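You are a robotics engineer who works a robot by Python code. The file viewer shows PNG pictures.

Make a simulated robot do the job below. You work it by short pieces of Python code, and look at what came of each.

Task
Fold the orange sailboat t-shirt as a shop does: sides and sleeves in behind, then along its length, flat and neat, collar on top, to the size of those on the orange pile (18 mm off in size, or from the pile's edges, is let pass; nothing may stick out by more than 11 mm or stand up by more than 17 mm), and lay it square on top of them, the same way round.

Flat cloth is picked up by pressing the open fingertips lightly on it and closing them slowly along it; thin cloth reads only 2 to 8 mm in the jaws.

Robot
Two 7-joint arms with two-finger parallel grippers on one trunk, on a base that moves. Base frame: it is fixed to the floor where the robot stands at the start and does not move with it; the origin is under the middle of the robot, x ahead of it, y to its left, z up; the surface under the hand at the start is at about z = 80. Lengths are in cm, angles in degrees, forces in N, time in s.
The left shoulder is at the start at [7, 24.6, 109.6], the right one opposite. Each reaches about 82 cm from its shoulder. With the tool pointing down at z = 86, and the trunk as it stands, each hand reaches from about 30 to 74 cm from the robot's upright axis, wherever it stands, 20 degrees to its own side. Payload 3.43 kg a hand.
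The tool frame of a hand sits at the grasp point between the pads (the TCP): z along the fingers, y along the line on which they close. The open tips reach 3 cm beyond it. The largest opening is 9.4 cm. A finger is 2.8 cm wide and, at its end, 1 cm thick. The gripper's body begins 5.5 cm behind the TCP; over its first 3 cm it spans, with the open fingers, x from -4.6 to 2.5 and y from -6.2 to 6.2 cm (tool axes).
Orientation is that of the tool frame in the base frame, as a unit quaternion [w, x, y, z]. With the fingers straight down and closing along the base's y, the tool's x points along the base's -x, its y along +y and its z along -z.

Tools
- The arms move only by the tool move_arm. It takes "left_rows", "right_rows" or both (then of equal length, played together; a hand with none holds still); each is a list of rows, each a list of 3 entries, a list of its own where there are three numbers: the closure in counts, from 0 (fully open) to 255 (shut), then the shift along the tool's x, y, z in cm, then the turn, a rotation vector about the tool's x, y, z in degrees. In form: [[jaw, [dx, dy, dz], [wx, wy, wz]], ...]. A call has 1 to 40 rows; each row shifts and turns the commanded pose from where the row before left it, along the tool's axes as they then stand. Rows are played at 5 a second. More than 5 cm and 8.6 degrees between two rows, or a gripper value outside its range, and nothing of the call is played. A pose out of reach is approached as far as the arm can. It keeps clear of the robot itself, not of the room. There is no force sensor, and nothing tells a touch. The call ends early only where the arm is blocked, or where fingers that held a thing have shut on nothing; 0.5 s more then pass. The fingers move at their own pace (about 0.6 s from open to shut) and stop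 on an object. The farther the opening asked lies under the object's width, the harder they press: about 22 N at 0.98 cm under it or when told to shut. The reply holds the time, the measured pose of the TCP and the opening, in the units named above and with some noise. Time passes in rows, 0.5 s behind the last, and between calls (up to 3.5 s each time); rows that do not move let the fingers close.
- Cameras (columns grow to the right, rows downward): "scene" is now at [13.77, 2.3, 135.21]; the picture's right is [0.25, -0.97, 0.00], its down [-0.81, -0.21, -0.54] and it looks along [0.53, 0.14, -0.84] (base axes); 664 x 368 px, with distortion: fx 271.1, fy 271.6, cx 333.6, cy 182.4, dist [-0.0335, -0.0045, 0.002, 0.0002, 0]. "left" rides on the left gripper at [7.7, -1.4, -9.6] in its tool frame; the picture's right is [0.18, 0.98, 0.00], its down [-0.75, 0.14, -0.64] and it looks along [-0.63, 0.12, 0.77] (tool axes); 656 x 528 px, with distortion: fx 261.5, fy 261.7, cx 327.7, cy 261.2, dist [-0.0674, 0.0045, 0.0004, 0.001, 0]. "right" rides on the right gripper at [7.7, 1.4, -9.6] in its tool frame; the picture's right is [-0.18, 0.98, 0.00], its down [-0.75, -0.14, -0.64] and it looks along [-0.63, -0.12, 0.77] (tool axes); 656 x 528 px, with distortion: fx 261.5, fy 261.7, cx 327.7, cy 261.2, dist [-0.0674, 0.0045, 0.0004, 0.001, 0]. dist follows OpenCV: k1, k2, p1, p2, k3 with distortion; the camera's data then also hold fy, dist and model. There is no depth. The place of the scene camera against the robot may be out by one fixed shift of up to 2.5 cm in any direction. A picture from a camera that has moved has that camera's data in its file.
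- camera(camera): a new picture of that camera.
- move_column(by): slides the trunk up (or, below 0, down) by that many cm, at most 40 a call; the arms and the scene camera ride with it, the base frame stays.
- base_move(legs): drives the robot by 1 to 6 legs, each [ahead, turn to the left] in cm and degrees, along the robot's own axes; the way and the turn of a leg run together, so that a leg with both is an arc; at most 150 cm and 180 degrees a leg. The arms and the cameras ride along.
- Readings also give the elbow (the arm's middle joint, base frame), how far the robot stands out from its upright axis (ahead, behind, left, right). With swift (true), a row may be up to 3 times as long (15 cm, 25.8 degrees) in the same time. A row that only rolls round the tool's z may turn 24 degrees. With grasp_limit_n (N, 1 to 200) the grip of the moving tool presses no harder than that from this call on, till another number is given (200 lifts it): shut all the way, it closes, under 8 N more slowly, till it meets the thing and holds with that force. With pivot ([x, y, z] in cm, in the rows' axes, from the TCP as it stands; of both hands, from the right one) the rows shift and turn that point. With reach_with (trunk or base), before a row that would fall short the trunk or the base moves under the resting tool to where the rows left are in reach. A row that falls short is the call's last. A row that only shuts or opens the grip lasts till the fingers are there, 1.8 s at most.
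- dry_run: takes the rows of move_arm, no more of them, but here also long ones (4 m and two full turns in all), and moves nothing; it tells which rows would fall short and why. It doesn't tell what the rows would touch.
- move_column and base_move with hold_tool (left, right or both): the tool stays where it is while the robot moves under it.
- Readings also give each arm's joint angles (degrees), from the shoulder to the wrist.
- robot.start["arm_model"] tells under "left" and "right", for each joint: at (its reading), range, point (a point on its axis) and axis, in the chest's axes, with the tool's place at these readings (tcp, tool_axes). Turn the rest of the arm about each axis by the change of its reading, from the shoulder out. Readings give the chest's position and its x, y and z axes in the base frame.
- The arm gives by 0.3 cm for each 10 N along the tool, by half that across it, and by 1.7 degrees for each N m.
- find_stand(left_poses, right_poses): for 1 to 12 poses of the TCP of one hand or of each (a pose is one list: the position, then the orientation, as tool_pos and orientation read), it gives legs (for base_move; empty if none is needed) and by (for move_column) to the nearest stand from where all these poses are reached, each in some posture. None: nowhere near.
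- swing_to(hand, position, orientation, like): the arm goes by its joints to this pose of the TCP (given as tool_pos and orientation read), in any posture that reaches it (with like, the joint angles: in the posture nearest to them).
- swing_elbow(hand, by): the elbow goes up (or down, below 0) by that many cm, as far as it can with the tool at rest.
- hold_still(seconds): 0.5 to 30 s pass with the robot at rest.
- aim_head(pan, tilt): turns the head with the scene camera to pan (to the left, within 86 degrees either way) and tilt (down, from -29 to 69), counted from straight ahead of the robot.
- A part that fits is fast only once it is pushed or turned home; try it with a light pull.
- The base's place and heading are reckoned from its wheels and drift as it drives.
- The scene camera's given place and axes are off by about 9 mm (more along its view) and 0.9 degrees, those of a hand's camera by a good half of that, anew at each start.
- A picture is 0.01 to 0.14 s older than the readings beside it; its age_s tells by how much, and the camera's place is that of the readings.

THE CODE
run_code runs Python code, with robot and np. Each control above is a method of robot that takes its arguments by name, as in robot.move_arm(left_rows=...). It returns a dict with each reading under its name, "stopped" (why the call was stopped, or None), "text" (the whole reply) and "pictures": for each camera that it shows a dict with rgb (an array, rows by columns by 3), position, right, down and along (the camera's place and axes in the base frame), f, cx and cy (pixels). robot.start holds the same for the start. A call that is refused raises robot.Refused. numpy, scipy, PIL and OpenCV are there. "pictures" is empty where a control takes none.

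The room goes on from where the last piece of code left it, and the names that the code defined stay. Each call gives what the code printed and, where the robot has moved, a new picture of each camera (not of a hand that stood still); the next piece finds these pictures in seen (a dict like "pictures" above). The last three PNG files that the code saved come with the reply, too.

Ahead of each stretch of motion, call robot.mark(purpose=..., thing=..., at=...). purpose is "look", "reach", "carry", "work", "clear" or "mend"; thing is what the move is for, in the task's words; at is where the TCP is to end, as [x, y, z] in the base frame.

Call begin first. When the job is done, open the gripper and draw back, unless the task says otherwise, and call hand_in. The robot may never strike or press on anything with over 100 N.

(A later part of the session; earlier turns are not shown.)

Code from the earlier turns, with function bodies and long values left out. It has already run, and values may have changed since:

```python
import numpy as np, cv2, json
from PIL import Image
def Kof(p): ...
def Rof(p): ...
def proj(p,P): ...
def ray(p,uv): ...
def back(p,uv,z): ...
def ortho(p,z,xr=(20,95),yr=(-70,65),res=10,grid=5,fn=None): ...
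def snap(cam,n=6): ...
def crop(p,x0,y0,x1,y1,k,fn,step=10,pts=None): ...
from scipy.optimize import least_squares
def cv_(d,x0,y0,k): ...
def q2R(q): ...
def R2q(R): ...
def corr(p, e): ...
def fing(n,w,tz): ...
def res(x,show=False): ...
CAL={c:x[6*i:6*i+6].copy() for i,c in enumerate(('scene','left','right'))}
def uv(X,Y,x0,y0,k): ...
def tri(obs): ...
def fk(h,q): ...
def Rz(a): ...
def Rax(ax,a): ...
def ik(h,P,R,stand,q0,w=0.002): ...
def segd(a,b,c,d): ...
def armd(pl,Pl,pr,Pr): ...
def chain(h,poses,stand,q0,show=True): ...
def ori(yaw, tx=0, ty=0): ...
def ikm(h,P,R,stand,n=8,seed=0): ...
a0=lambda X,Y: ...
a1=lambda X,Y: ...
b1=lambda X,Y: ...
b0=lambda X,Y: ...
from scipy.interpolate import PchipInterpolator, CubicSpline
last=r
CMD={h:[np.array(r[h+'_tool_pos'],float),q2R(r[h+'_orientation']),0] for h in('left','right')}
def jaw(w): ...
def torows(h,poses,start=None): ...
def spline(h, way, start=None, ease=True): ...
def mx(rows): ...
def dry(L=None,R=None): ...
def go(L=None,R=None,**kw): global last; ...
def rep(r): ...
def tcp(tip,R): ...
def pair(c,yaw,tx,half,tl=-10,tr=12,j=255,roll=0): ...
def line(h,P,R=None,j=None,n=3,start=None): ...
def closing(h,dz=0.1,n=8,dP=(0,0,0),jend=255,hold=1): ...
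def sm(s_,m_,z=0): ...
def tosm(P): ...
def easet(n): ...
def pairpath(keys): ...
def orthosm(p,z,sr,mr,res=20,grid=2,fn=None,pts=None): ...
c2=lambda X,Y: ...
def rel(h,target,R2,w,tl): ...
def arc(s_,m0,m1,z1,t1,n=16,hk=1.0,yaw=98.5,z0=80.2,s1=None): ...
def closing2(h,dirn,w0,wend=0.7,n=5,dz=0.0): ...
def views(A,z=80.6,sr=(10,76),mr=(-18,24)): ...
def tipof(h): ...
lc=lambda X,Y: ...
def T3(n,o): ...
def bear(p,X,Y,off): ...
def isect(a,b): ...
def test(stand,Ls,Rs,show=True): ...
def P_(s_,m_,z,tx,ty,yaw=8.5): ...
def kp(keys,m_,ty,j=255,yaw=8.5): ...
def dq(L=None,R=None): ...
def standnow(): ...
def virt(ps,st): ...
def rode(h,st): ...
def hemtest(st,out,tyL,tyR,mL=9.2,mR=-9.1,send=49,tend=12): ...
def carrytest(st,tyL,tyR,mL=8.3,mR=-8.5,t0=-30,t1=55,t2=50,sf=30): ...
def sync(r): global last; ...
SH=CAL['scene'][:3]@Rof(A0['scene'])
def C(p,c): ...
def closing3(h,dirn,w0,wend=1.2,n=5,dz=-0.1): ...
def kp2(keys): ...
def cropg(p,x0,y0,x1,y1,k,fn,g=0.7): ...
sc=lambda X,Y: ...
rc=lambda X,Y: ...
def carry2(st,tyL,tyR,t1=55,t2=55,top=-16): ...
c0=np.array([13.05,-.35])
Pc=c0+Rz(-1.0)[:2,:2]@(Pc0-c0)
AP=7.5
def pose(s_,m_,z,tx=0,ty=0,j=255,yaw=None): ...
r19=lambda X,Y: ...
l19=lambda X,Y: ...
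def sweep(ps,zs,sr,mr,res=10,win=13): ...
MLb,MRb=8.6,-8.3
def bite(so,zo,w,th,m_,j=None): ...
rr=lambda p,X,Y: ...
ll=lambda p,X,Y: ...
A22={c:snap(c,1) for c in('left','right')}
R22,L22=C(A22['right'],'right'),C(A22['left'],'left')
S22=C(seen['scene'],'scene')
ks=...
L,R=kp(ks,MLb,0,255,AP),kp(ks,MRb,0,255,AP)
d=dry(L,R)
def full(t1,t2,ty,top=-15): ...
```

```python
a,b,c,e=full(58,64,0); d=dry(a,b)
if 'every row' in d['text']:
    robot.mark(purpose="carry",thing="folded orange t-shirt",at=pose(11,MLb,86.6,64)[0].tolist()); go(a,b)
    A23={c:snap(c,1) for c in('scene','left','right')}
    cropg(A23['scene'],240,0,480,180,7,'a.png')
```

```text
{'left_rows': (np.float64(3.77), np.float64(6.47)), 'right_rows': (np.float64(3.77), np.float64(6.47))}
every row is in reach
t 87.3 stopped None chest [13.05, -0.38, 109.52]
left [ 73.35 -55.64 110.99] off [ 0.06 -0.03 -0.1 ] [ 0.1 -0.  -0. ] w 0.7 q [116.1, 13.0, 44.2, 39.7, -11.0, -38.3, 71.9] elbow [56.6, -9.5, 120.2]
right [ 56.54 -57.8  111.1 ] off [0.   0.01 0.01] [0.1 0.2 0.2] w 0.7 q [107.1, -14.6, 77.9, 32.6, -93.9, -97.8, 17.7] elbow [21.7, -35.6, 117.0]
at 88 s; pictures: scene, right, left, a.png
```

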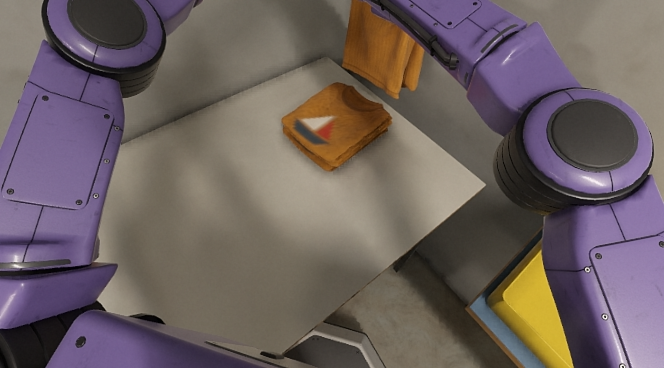

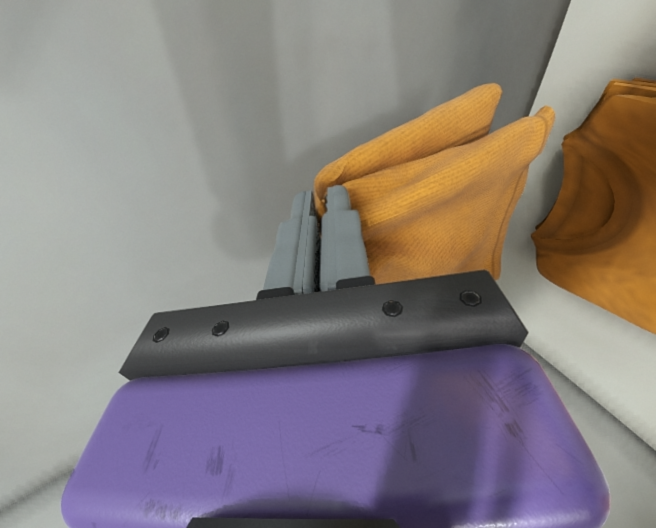

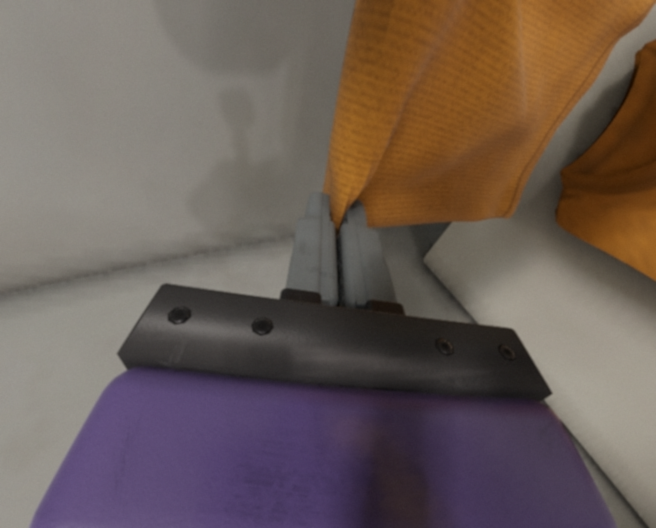

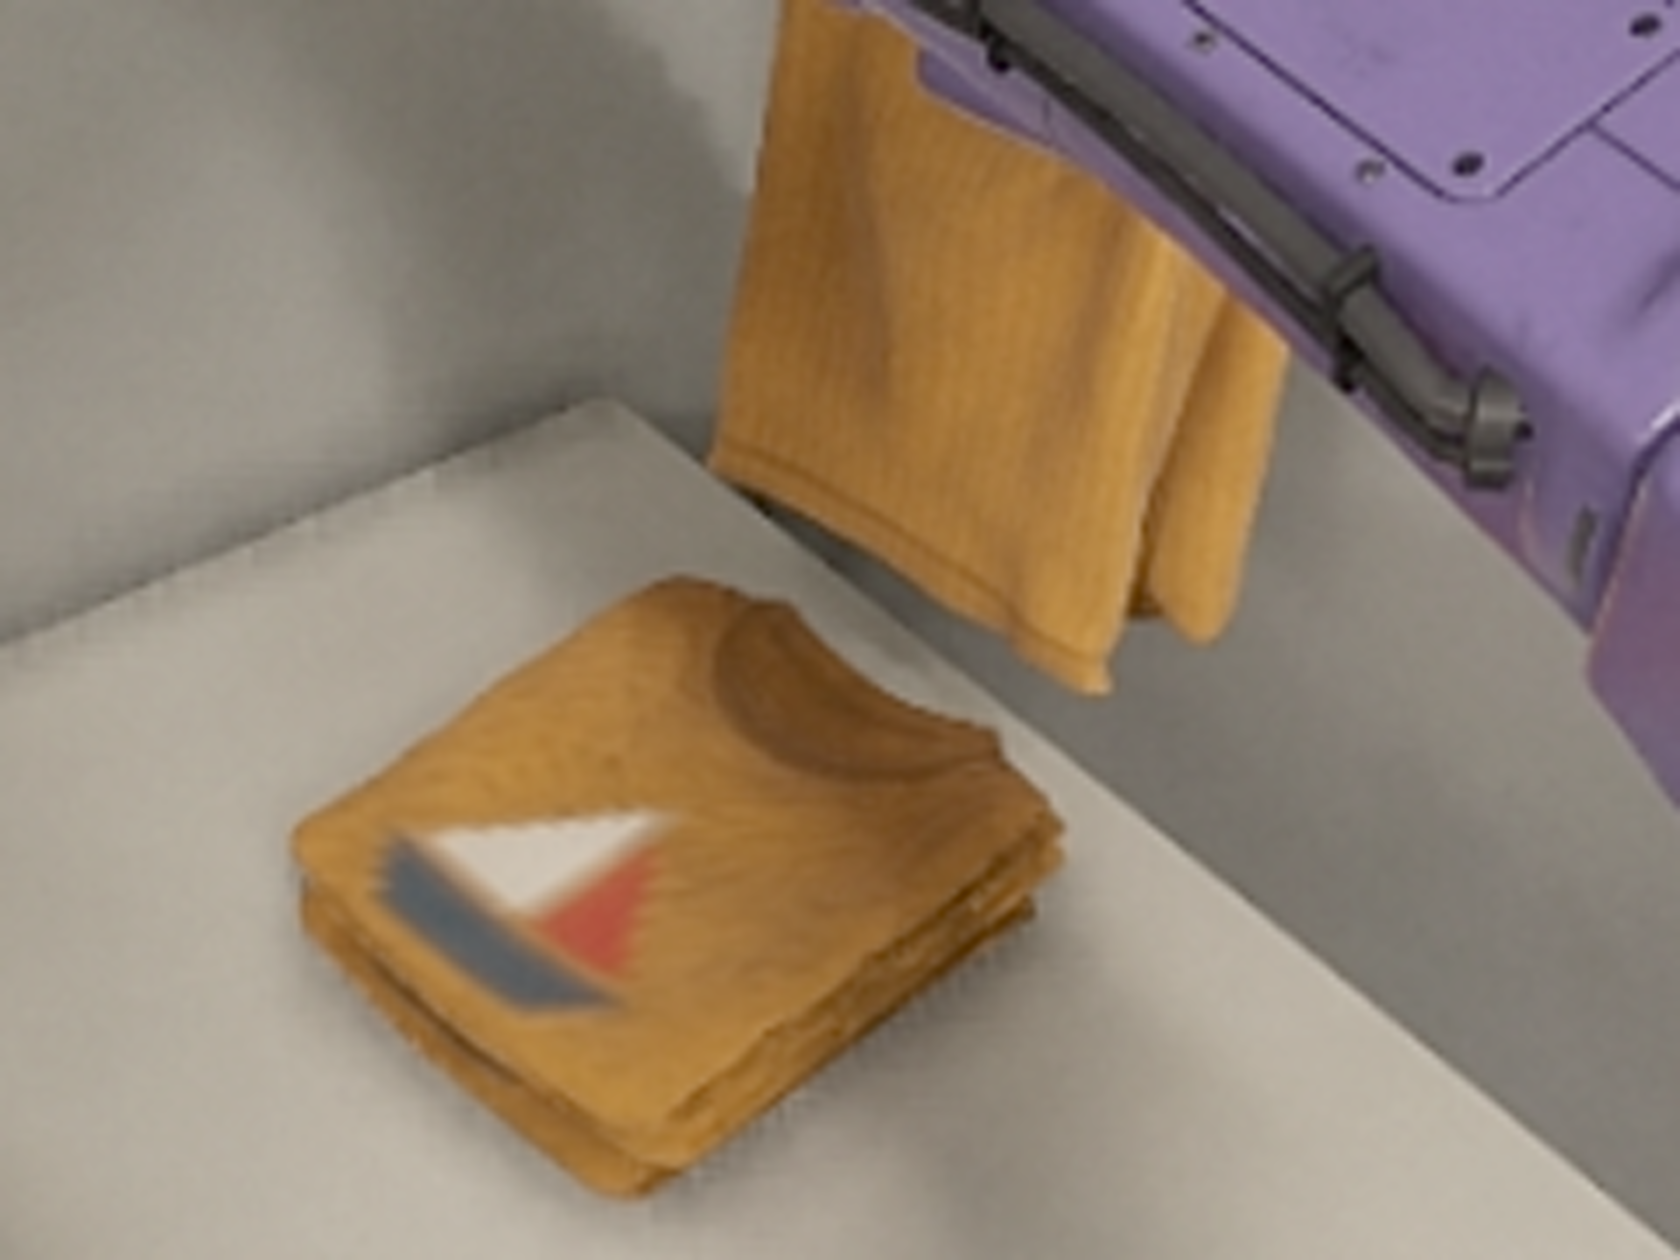

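```python
A24={c:snap(c,2) for c in('scene','left','right')}
cropg(A24['right'],440,60,656,300,5,'a.png');cropg(A24['left'],440,0,656,290,5,'b.png')
R24,L24,S24=[C(A24[c],c) for c in('right','left','scene')]
o=[orthosm(p,84.6,(-18,16),(-14,14),20,2) for p in(R24,L24,S24)]
Image.fromarray(np.hstack(o)).save('c.png')
```

```text
at 88 s; pictures: a.png, b.png
```

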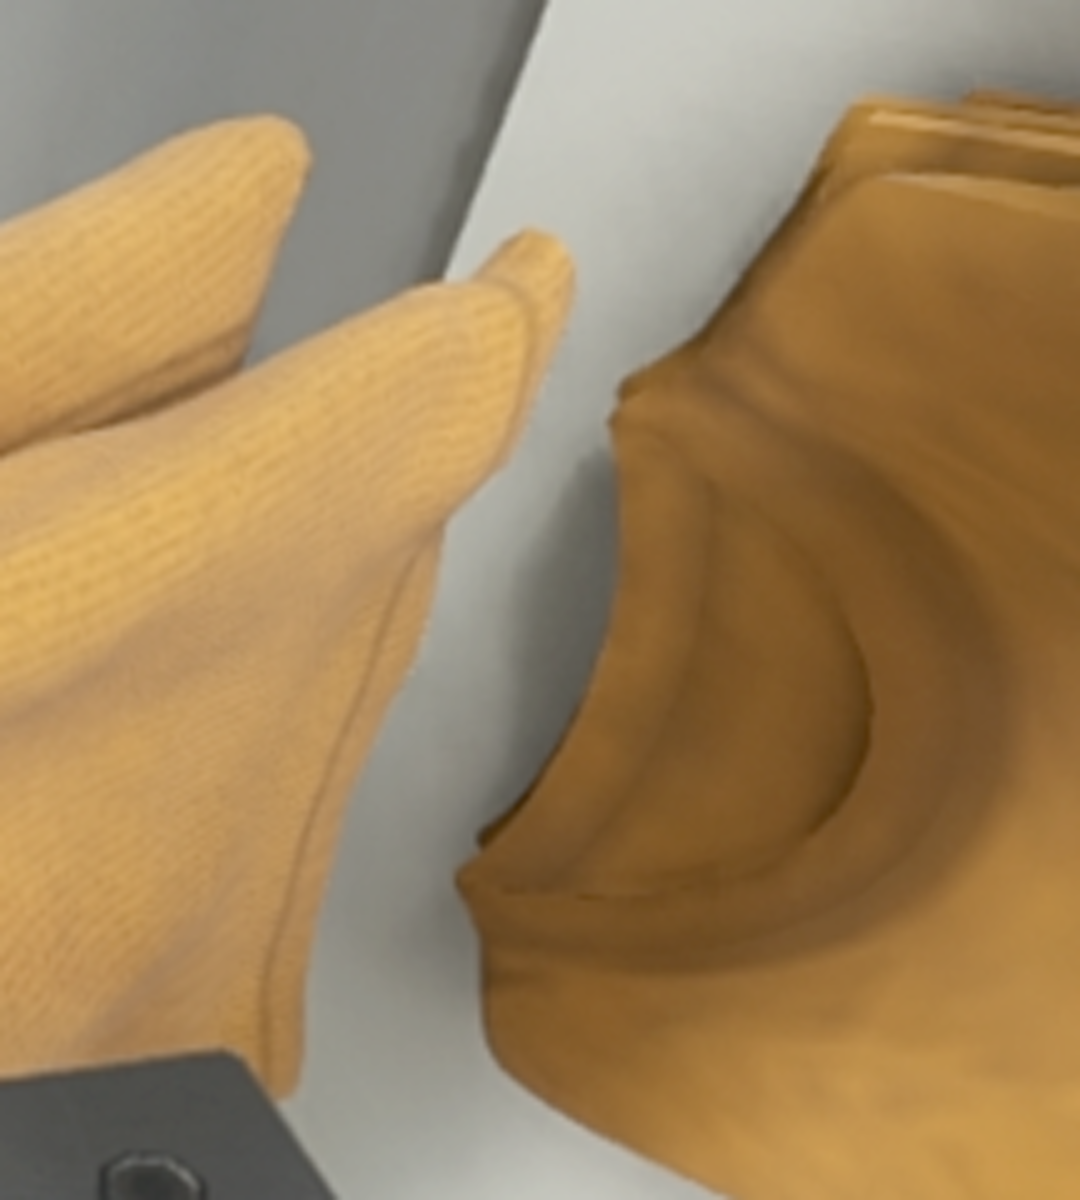

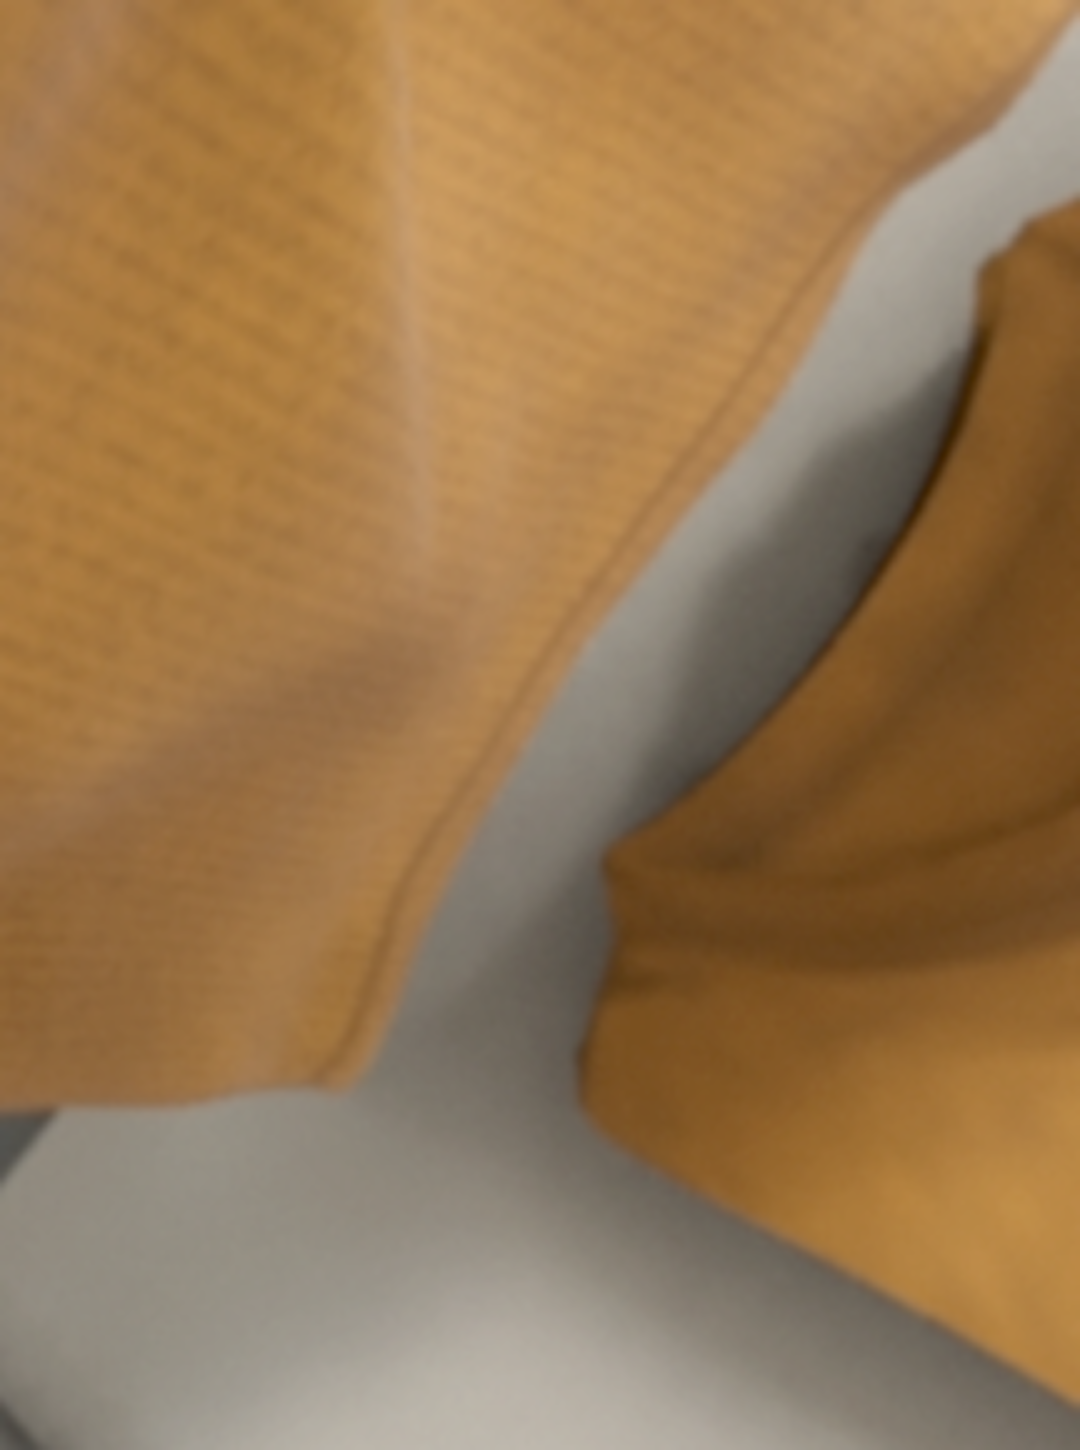

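```python
r4=lambda X,Y:(R24,uv(X,Y,440,60,5)); l4=lambda X,Y:(L24,uv(X,Y,440,0,5))
T3('pile far tip',[r4(456,880),l4(602,858)]);T3('pile near tip',[r4(610,422),l4(980,272)]);T3('far hem',[r4(296,1095),l4(358,1085)])
# refit head camera: shift only, on pile features and table corners
def rot1(xy): return c0+Rz(-1.0)[:2,:2]@(np.array(xy)-c0)
ft=[(sm(-12.4,5.3,84.4),(785,603)),(sm(-12.4,-5.4,84.4),(995,730)),(sm(7.5,-0.3,85.05),(520,930)),(sm(7.7,-5.6,85.2),(635,1003)),(np.r_[rot1([94.2,-62.5]),79.95],(607,398))]
ft=[(P,uv(X,Y,240,0,7)) for P,(X,Y) in ft]+[(np.r_[rot1([28.3,-62.2]),79.95],(486,184.5))]
def rs(x):
    q=corr(S24,np.r_[x[:3],0,0,0]); return np.r_[np.concatenate([proj(q,P)-u for P,u in ft])/.6,x[:3]/1.5]
f=least_squares(rs,np.zeros(3)); SFIX=f.x; print(SFIX.round(2),(f.fun*.6).round(1))
S24b=corr(S24,np.r_[SFIX,0,0,0]); s4=lambda X,Y:(S24b,uv(X,Y,240,0,7))
T3('near hem',[r4(560,245),s4(1100,692)]);T3('near shoulder',[r4(300,140),s4(1205,642)]);T3('far hem',[r4(296,1095),l4(358,1085),s4(712,470)])
```

```text
pile far tip [-12.73   5.39] z 85.08 err 0.2
pile near tip [-13.21  -4.74] z 83.84 err 0.1
far hem [-13.11  10.21] z 88.87 err 0.7
[-0.86  0.38  0.45] [ 0.4  1.  -0.1  1.2  1.  -0.7 -0.5  0.6 -1.1 -1.9 -0.1 -0.5 -0.3  0.2
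  0.2]
near hem [-13.35  -8.81] z 88.11 err 0.2
near shoulder [-17.69 -10.25] z 88.77 err 0.5
far hem [-13.28  10.56] z 88.11 err 2.3
at 88 s; pictures: none, as the robot has not moved
```

```python
kd=[(0,-15,109.5,58),(3,-16,106.4,64),(5,-15,105,63),(8,-10,104.3,61),(11,-5,100.8,60),(14,1,94.8,61),(17,6,89.5,63),(22,10.3,86.4,64)]
c,e=kp(kd,MLb,0,255,AP),kp(kd,MRb,0,255,AP); d=dry(c,e)
if 'every row' in d['text']:
    go(c,e)
    A25={c:snap(c,2) for c in('scene','left','right')}
    def C(p,c):
        q=corr(p,CAL[c])
        if c=='scene': q['position']=p['position']+SH; q=corr(q,np.r_[SFIX,0,0,0])
        return q
    o=[orthosm(C(A25[c],c),86.5,(-18,16),(-14,14),19,2) for c in('right','left','scene')]
    Image.fromarray(np.hstack(o)).save('d.png')
```

```text
{'left_rows': (np.float64(3.45), np.float64(2.26)), 'right_rows': (np.float64(3.45), np.float64(2.26))}
every row is in reach
t 93.1 stopped None chest [12.89, -0.32, 109.67]
left [ 69.89 -30.48  88.17] off [-0.08 -0.11  0.45] [-0.7 -0.3  0.4] w 0.7 q [121.4, 65.7, 29.9, 110.8, -46.2, 12.5, 45.4] elbow [65.0, 14.6, 114.4]
right [ 53.12 -32.69  88.16] off [-0.09 -0.11  0.44] [-1.1 -0.3 -0.3] w 0.67 q [88.1, -23.8, 67.2, 67.3, -87.4, -134.5, 83.1] elbow [24.3, -32.4, 107.7]
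at 95 s; pictures: scene, right, left, d.png
```

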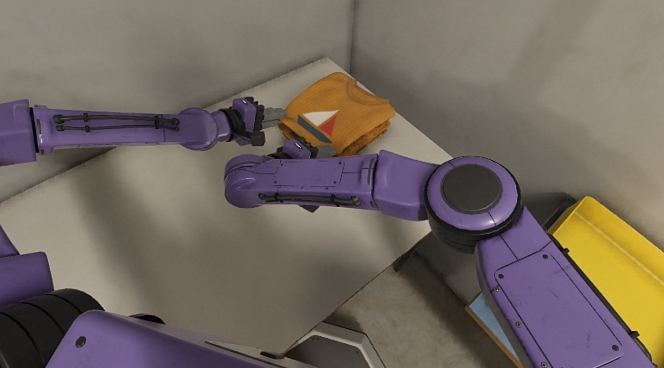

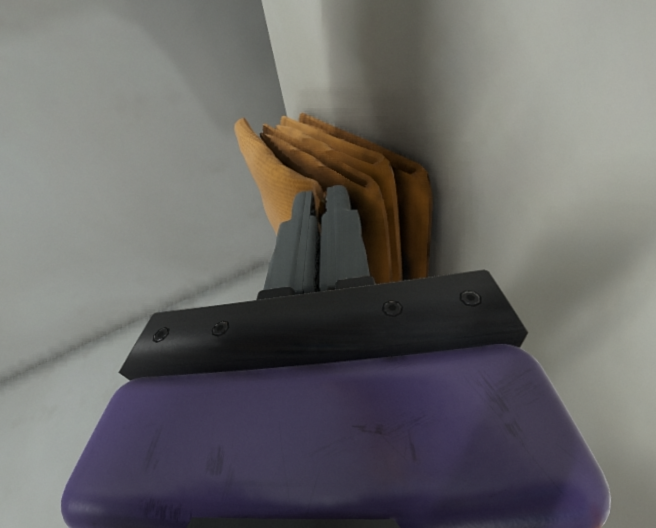

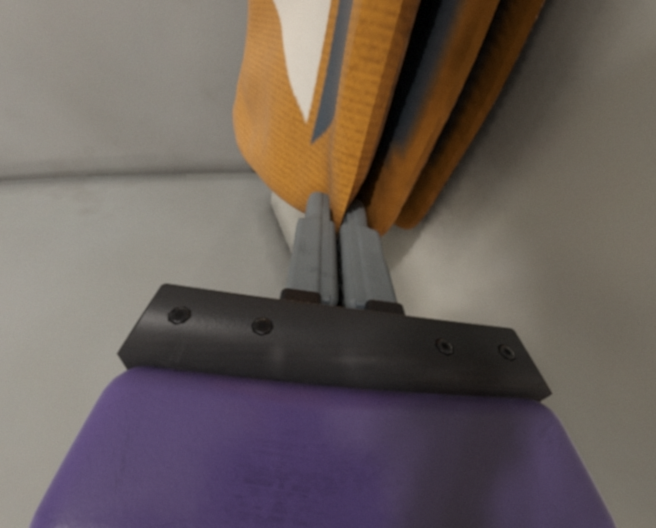

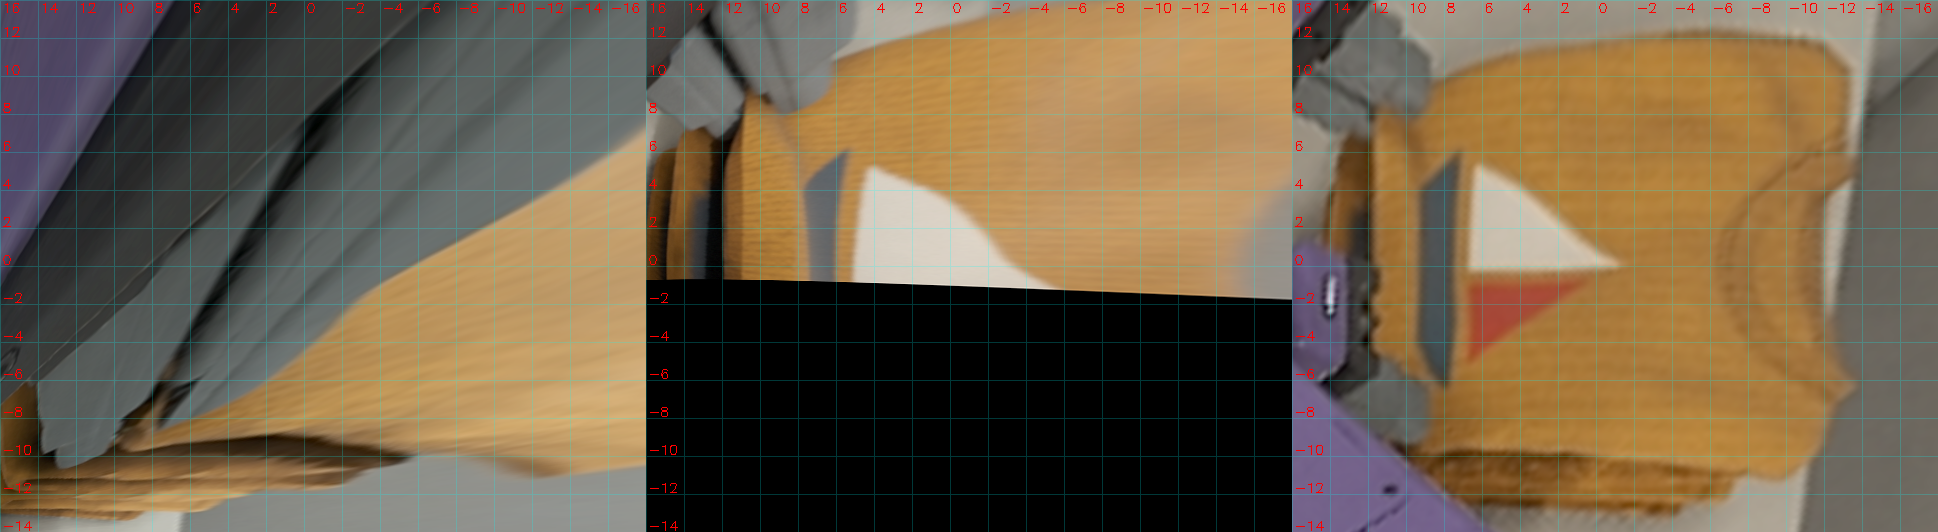

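```python
cropg(A25['scene'],260,55,410,175,11,'a.png');cropg(A25['right'],210,95,460,300,6,'b.png');cropg(A25['left'],210,0,560,260,4,'c.png')
print(tosm(C(A25['right'],'right')['position']),C(A25['right'],'right')['position'][2],tosm(C(A25['left'],'left')['position']),C(A25['left'],'left')['position'][2])
```

```text
[ 22.7199218  -15.60988373] 90.87321469672543 [20.98559696  1.2796809 ] 93.61172440765004
at 95 s; pictures: a.png, b.png, c.png
```

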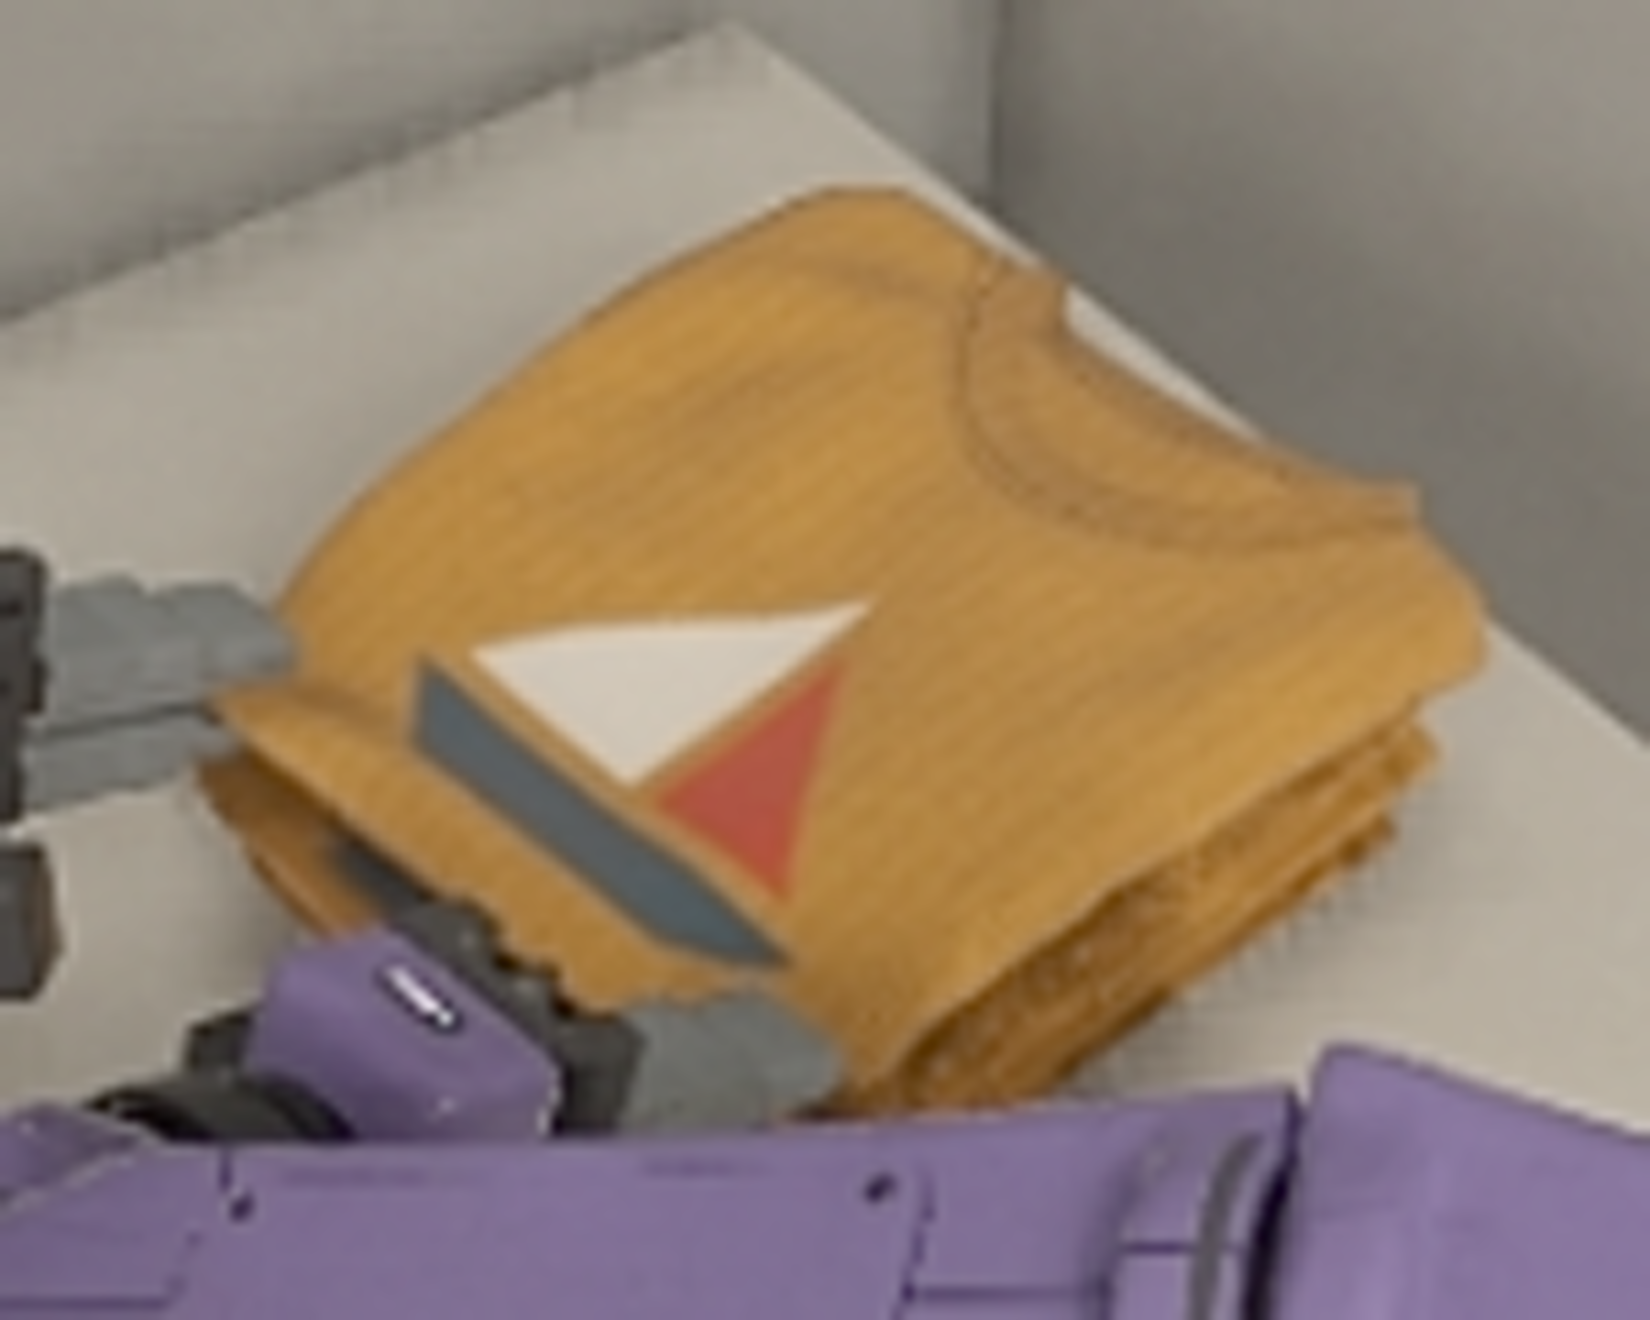

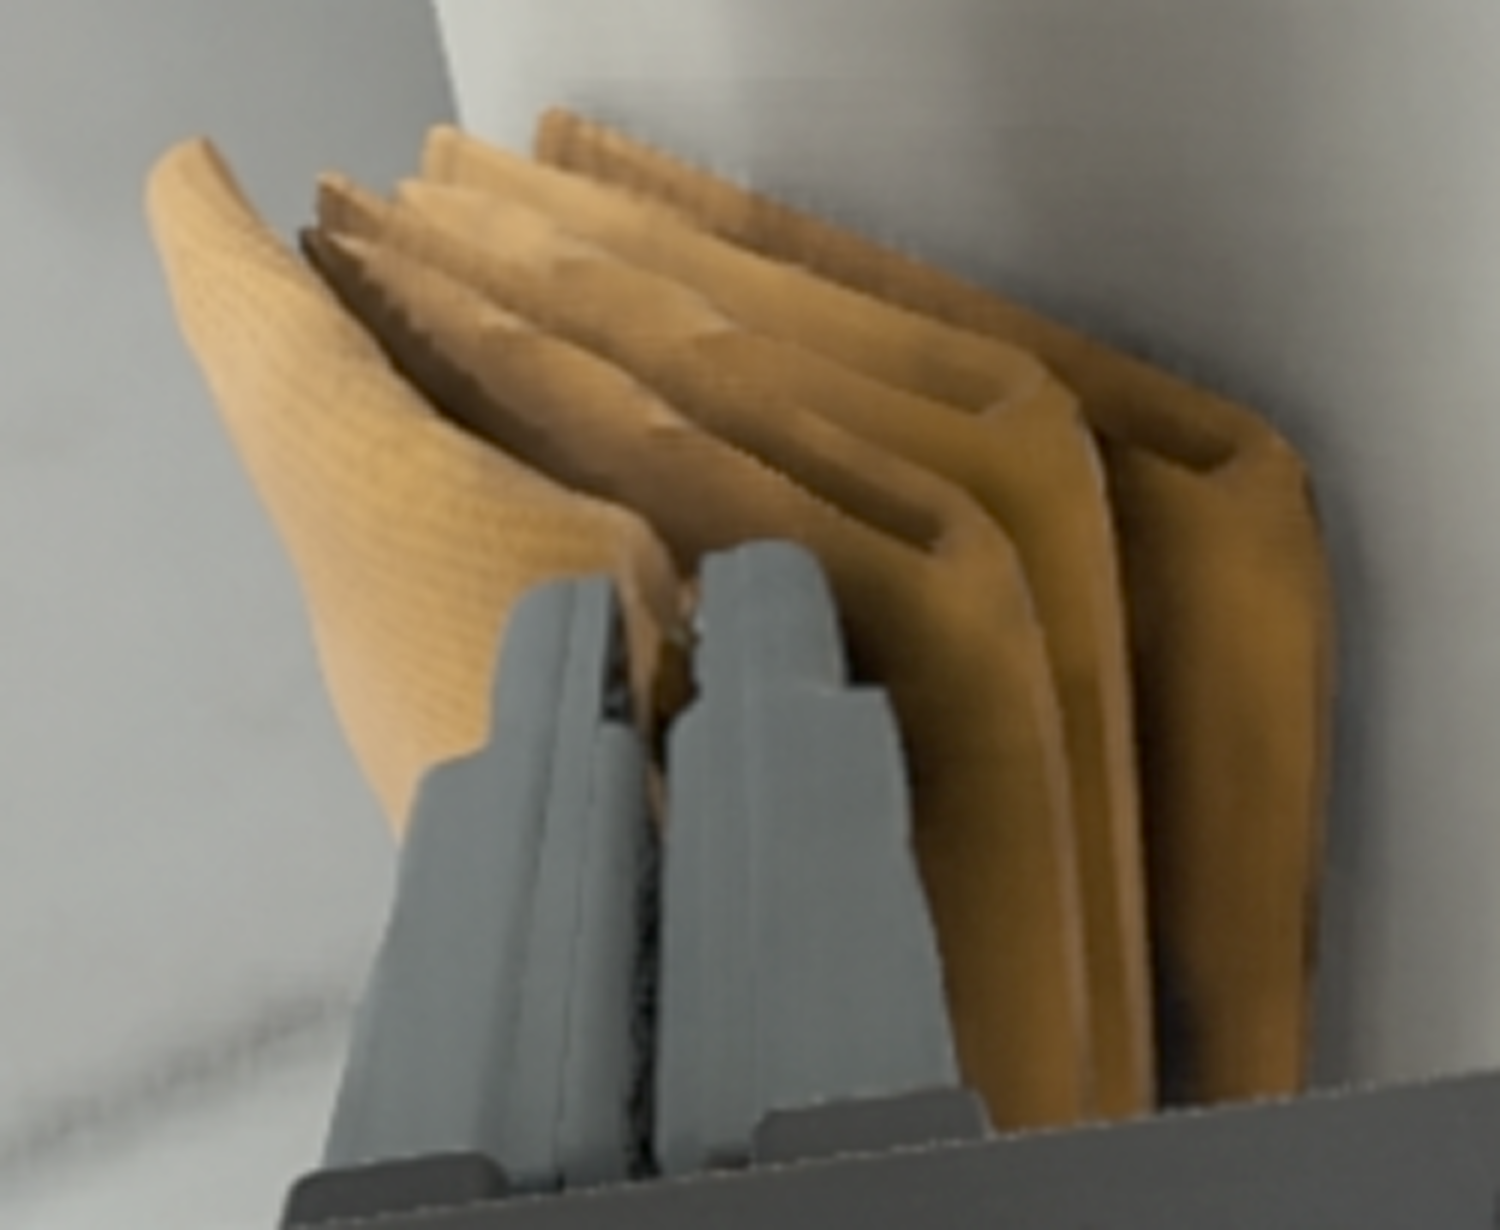

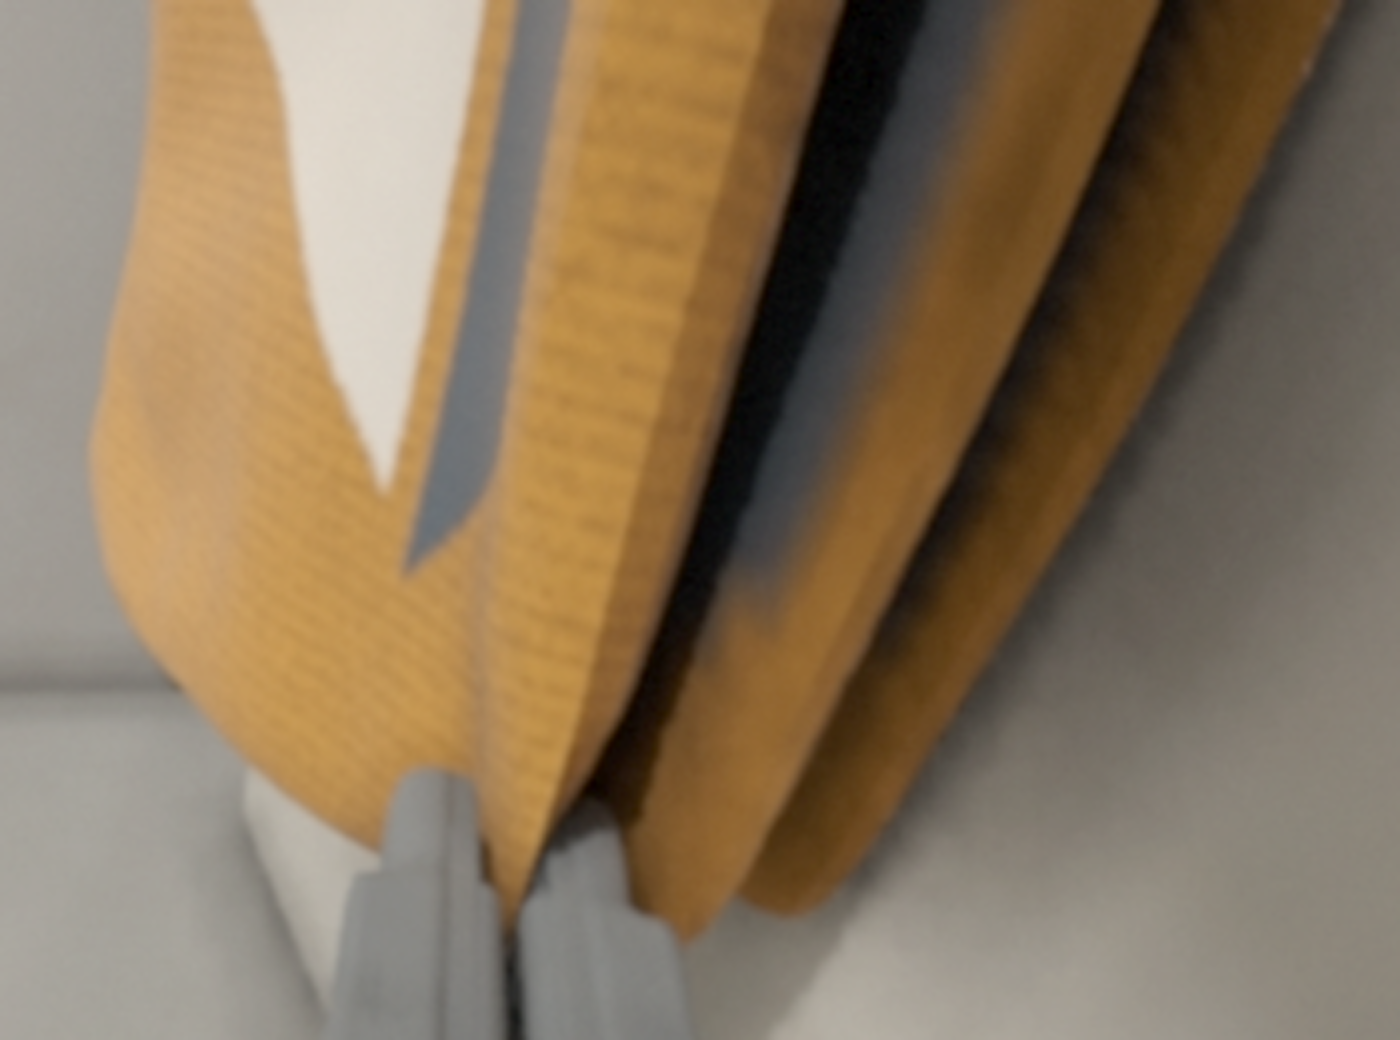

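```python
import inspect
print(CMD)
print(tosm(tipof('left')) if True else '', tosm(tipof('right')))
print(A25.keys())
```

```text
{'left': [array([ 69.9692415 , -30.37316137,  87.71511344]), array([[-0.99144486, -0.05721892,  0.11731616],
       [-0.13052619,  0.43462082, -0.89110474],
       [ 0.        , -0.89879405, -0.43837115]]), 255], 'right': [array([ 53.21382334, -32.57905402,  87.71511344]), array([[-0.99144486, -0.05721892,  0.11731616],
       [-0.13052619,  0.43462082, -0.89110474],
       [ 0.        , -0.89879405, -0.43837115]]), 255]}
[10.3  8.6] [10.3 -8.3]
dict_keys(['scene', 'left', 'right'])
at 95 s; pictures: none, as the robot has not moved
```

```python
A26={c:snap(c,6) for c in('scene','left','right')}
for c in A26:
    p=A26[c]; im=np.clip(255*(p['rgb']/255.)**0.8,0,255).astype(np.uint8)
    k=2 if c!='scene' else 2.5
    Image.fromarray(im).resize((int(im.shape[1]*k),int(im.shape[0]*k)),Image.LANCZOS).save(f'/tmp/a26_{c}.png')
print(Pc,AP)
print(last['text'][:2500])
```

```text
[ 63.13918396 -44.38088291] 7.5
time: 93.1
left_tool_pos: [69.89, -30.48, 88.17]
left_orientation: [0.038, -0.057, 0.842, -0.534]
left_width: 0.7
left_joint angles: [121.4, 65.7, 29.9, 110.8, -46.2, 12.5, 45.4]
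left_elbow: [65.0, 14.6, 114.4]
right_tool_pos: [53.12, -32.69, 88.16]
right_orientation: [0.035, -0.052, 0.841, -0.537]
right_width: 0.67
right_joint angles: [88.1, -23.8, 67.2, 67.3, -87.4, -134.5, 83.1]
right_elbow: [24.3, -32.4, 107.7]
left joints allow a turn about the tool's z of: [270.0, -260.0]
right joints allow a turn about the tool's z of: [90.0, -250.0]
trunk travel left (down, up): [-67.5, 16.5]
robot x, y, heading: [13.24, -0.13, -52.5]
stands out: [62.0, 27.0, 58.0, 32.0]
chest position: [12.89, -0.32, 109.67]
chest axes: [[0.6069, -0.7948, 0.0013], [0.7948, 0.6069, 0.0006], [-0.0013, 0.0006, 1.0]]
head pan, tilt: [14.7, 57.1]
at 95 s; pictures: a26_scene.png, a26_left.png, a26_right.png
```

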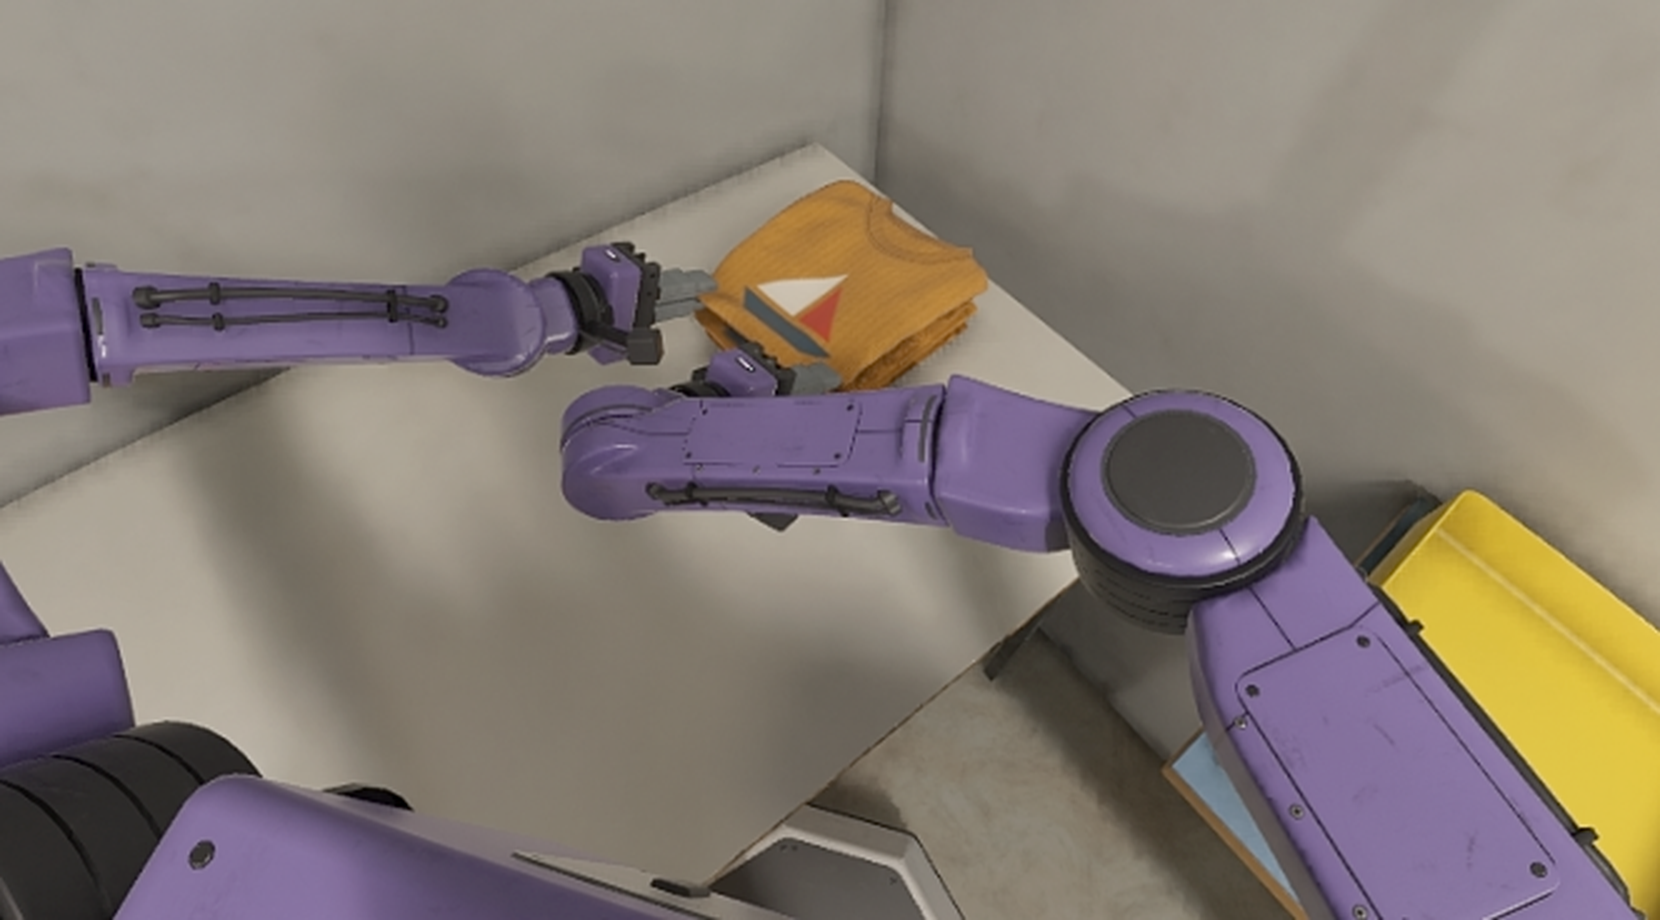

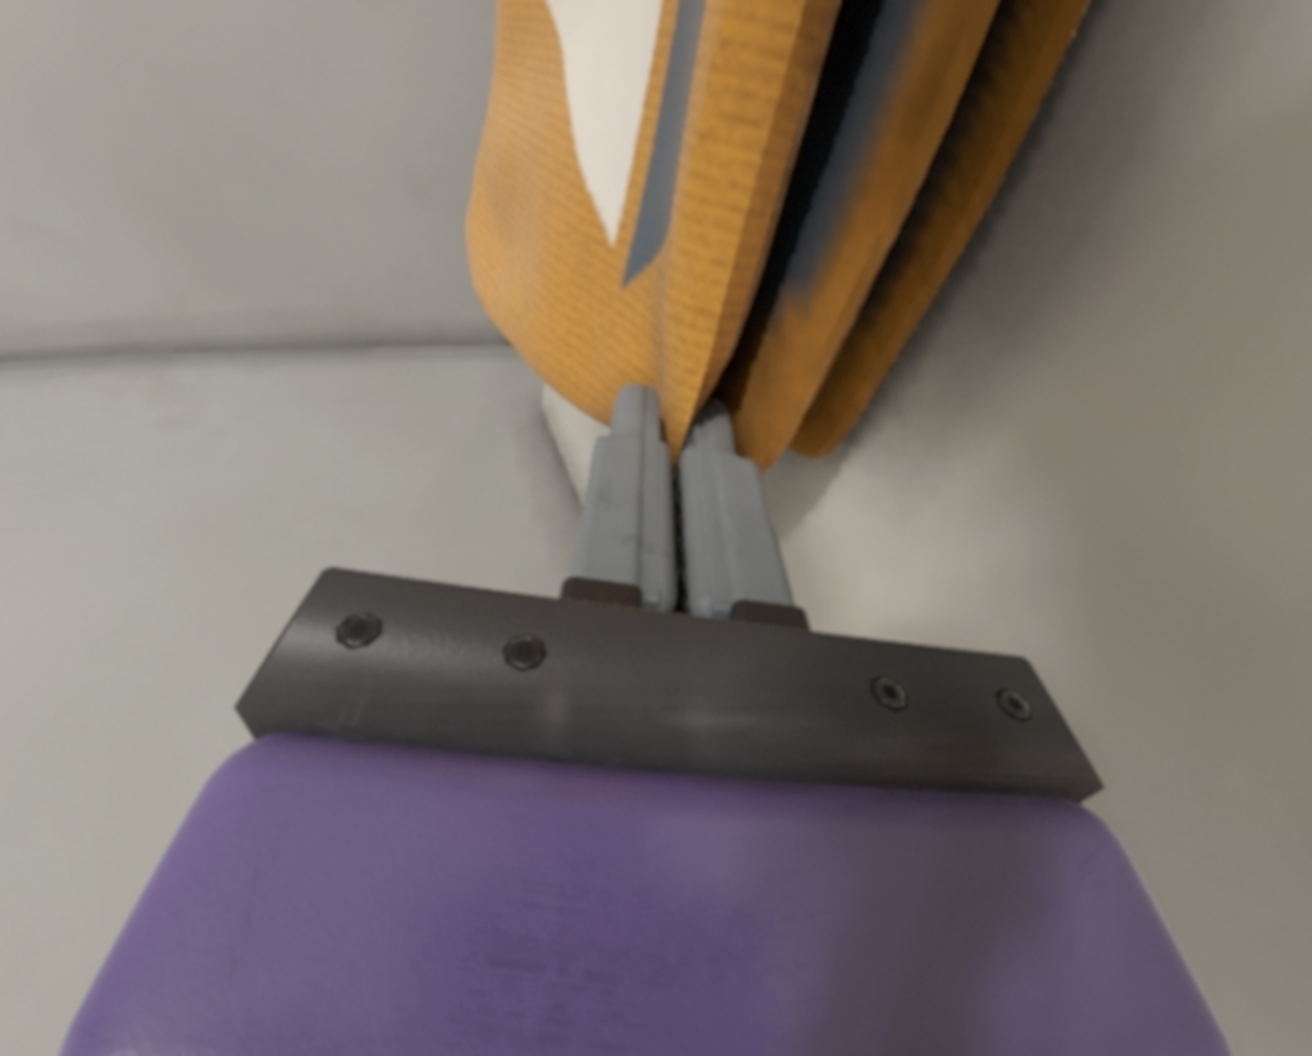

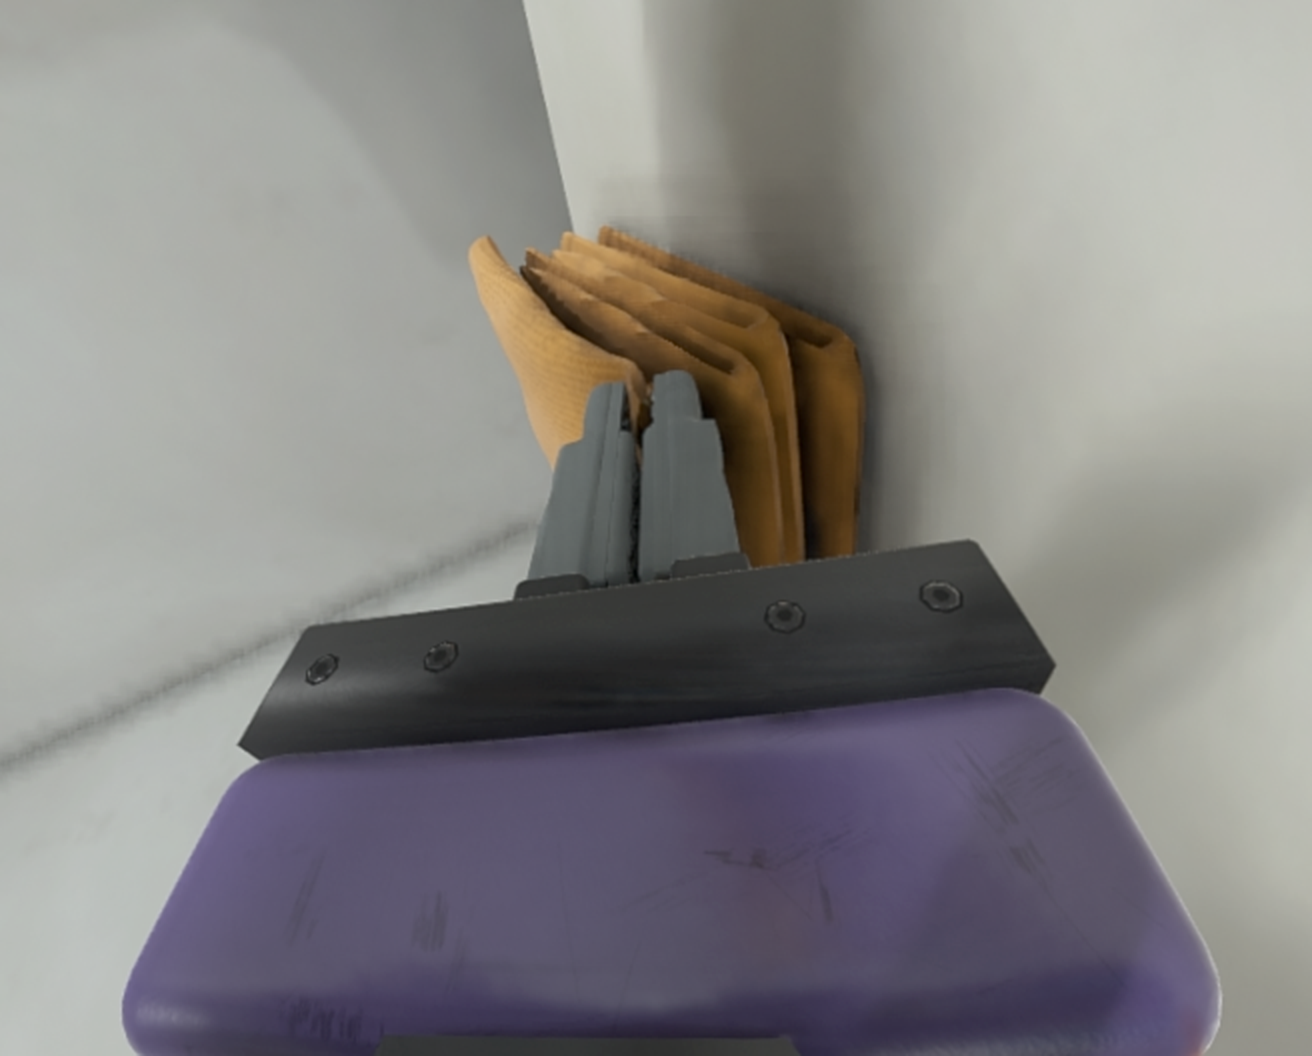

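```python
cropg(A26['scene'],265,60,410,165,11,'/tmp/s.png',0.7)
cropg(A26['right'],220,100,450,290,6,'/tmp/r.png',0.6)
cropg(A26['left'],220,0,560,250,4.5,'/tmp/l.png',0.7)
for c in A26: 
    q=C(A26[c],c); print(c,tosm(q['position']),q['position'][2])
```

```text
scene [ 38.18786902 -35.39839302] 134.0406054129733
left [20.98558321  1.27967909] 93.61171053688452
right [ 22.7199218  -15.60988373] 90.87321469672543
at 95 s; pictures: s.png, r.png, l.png
```

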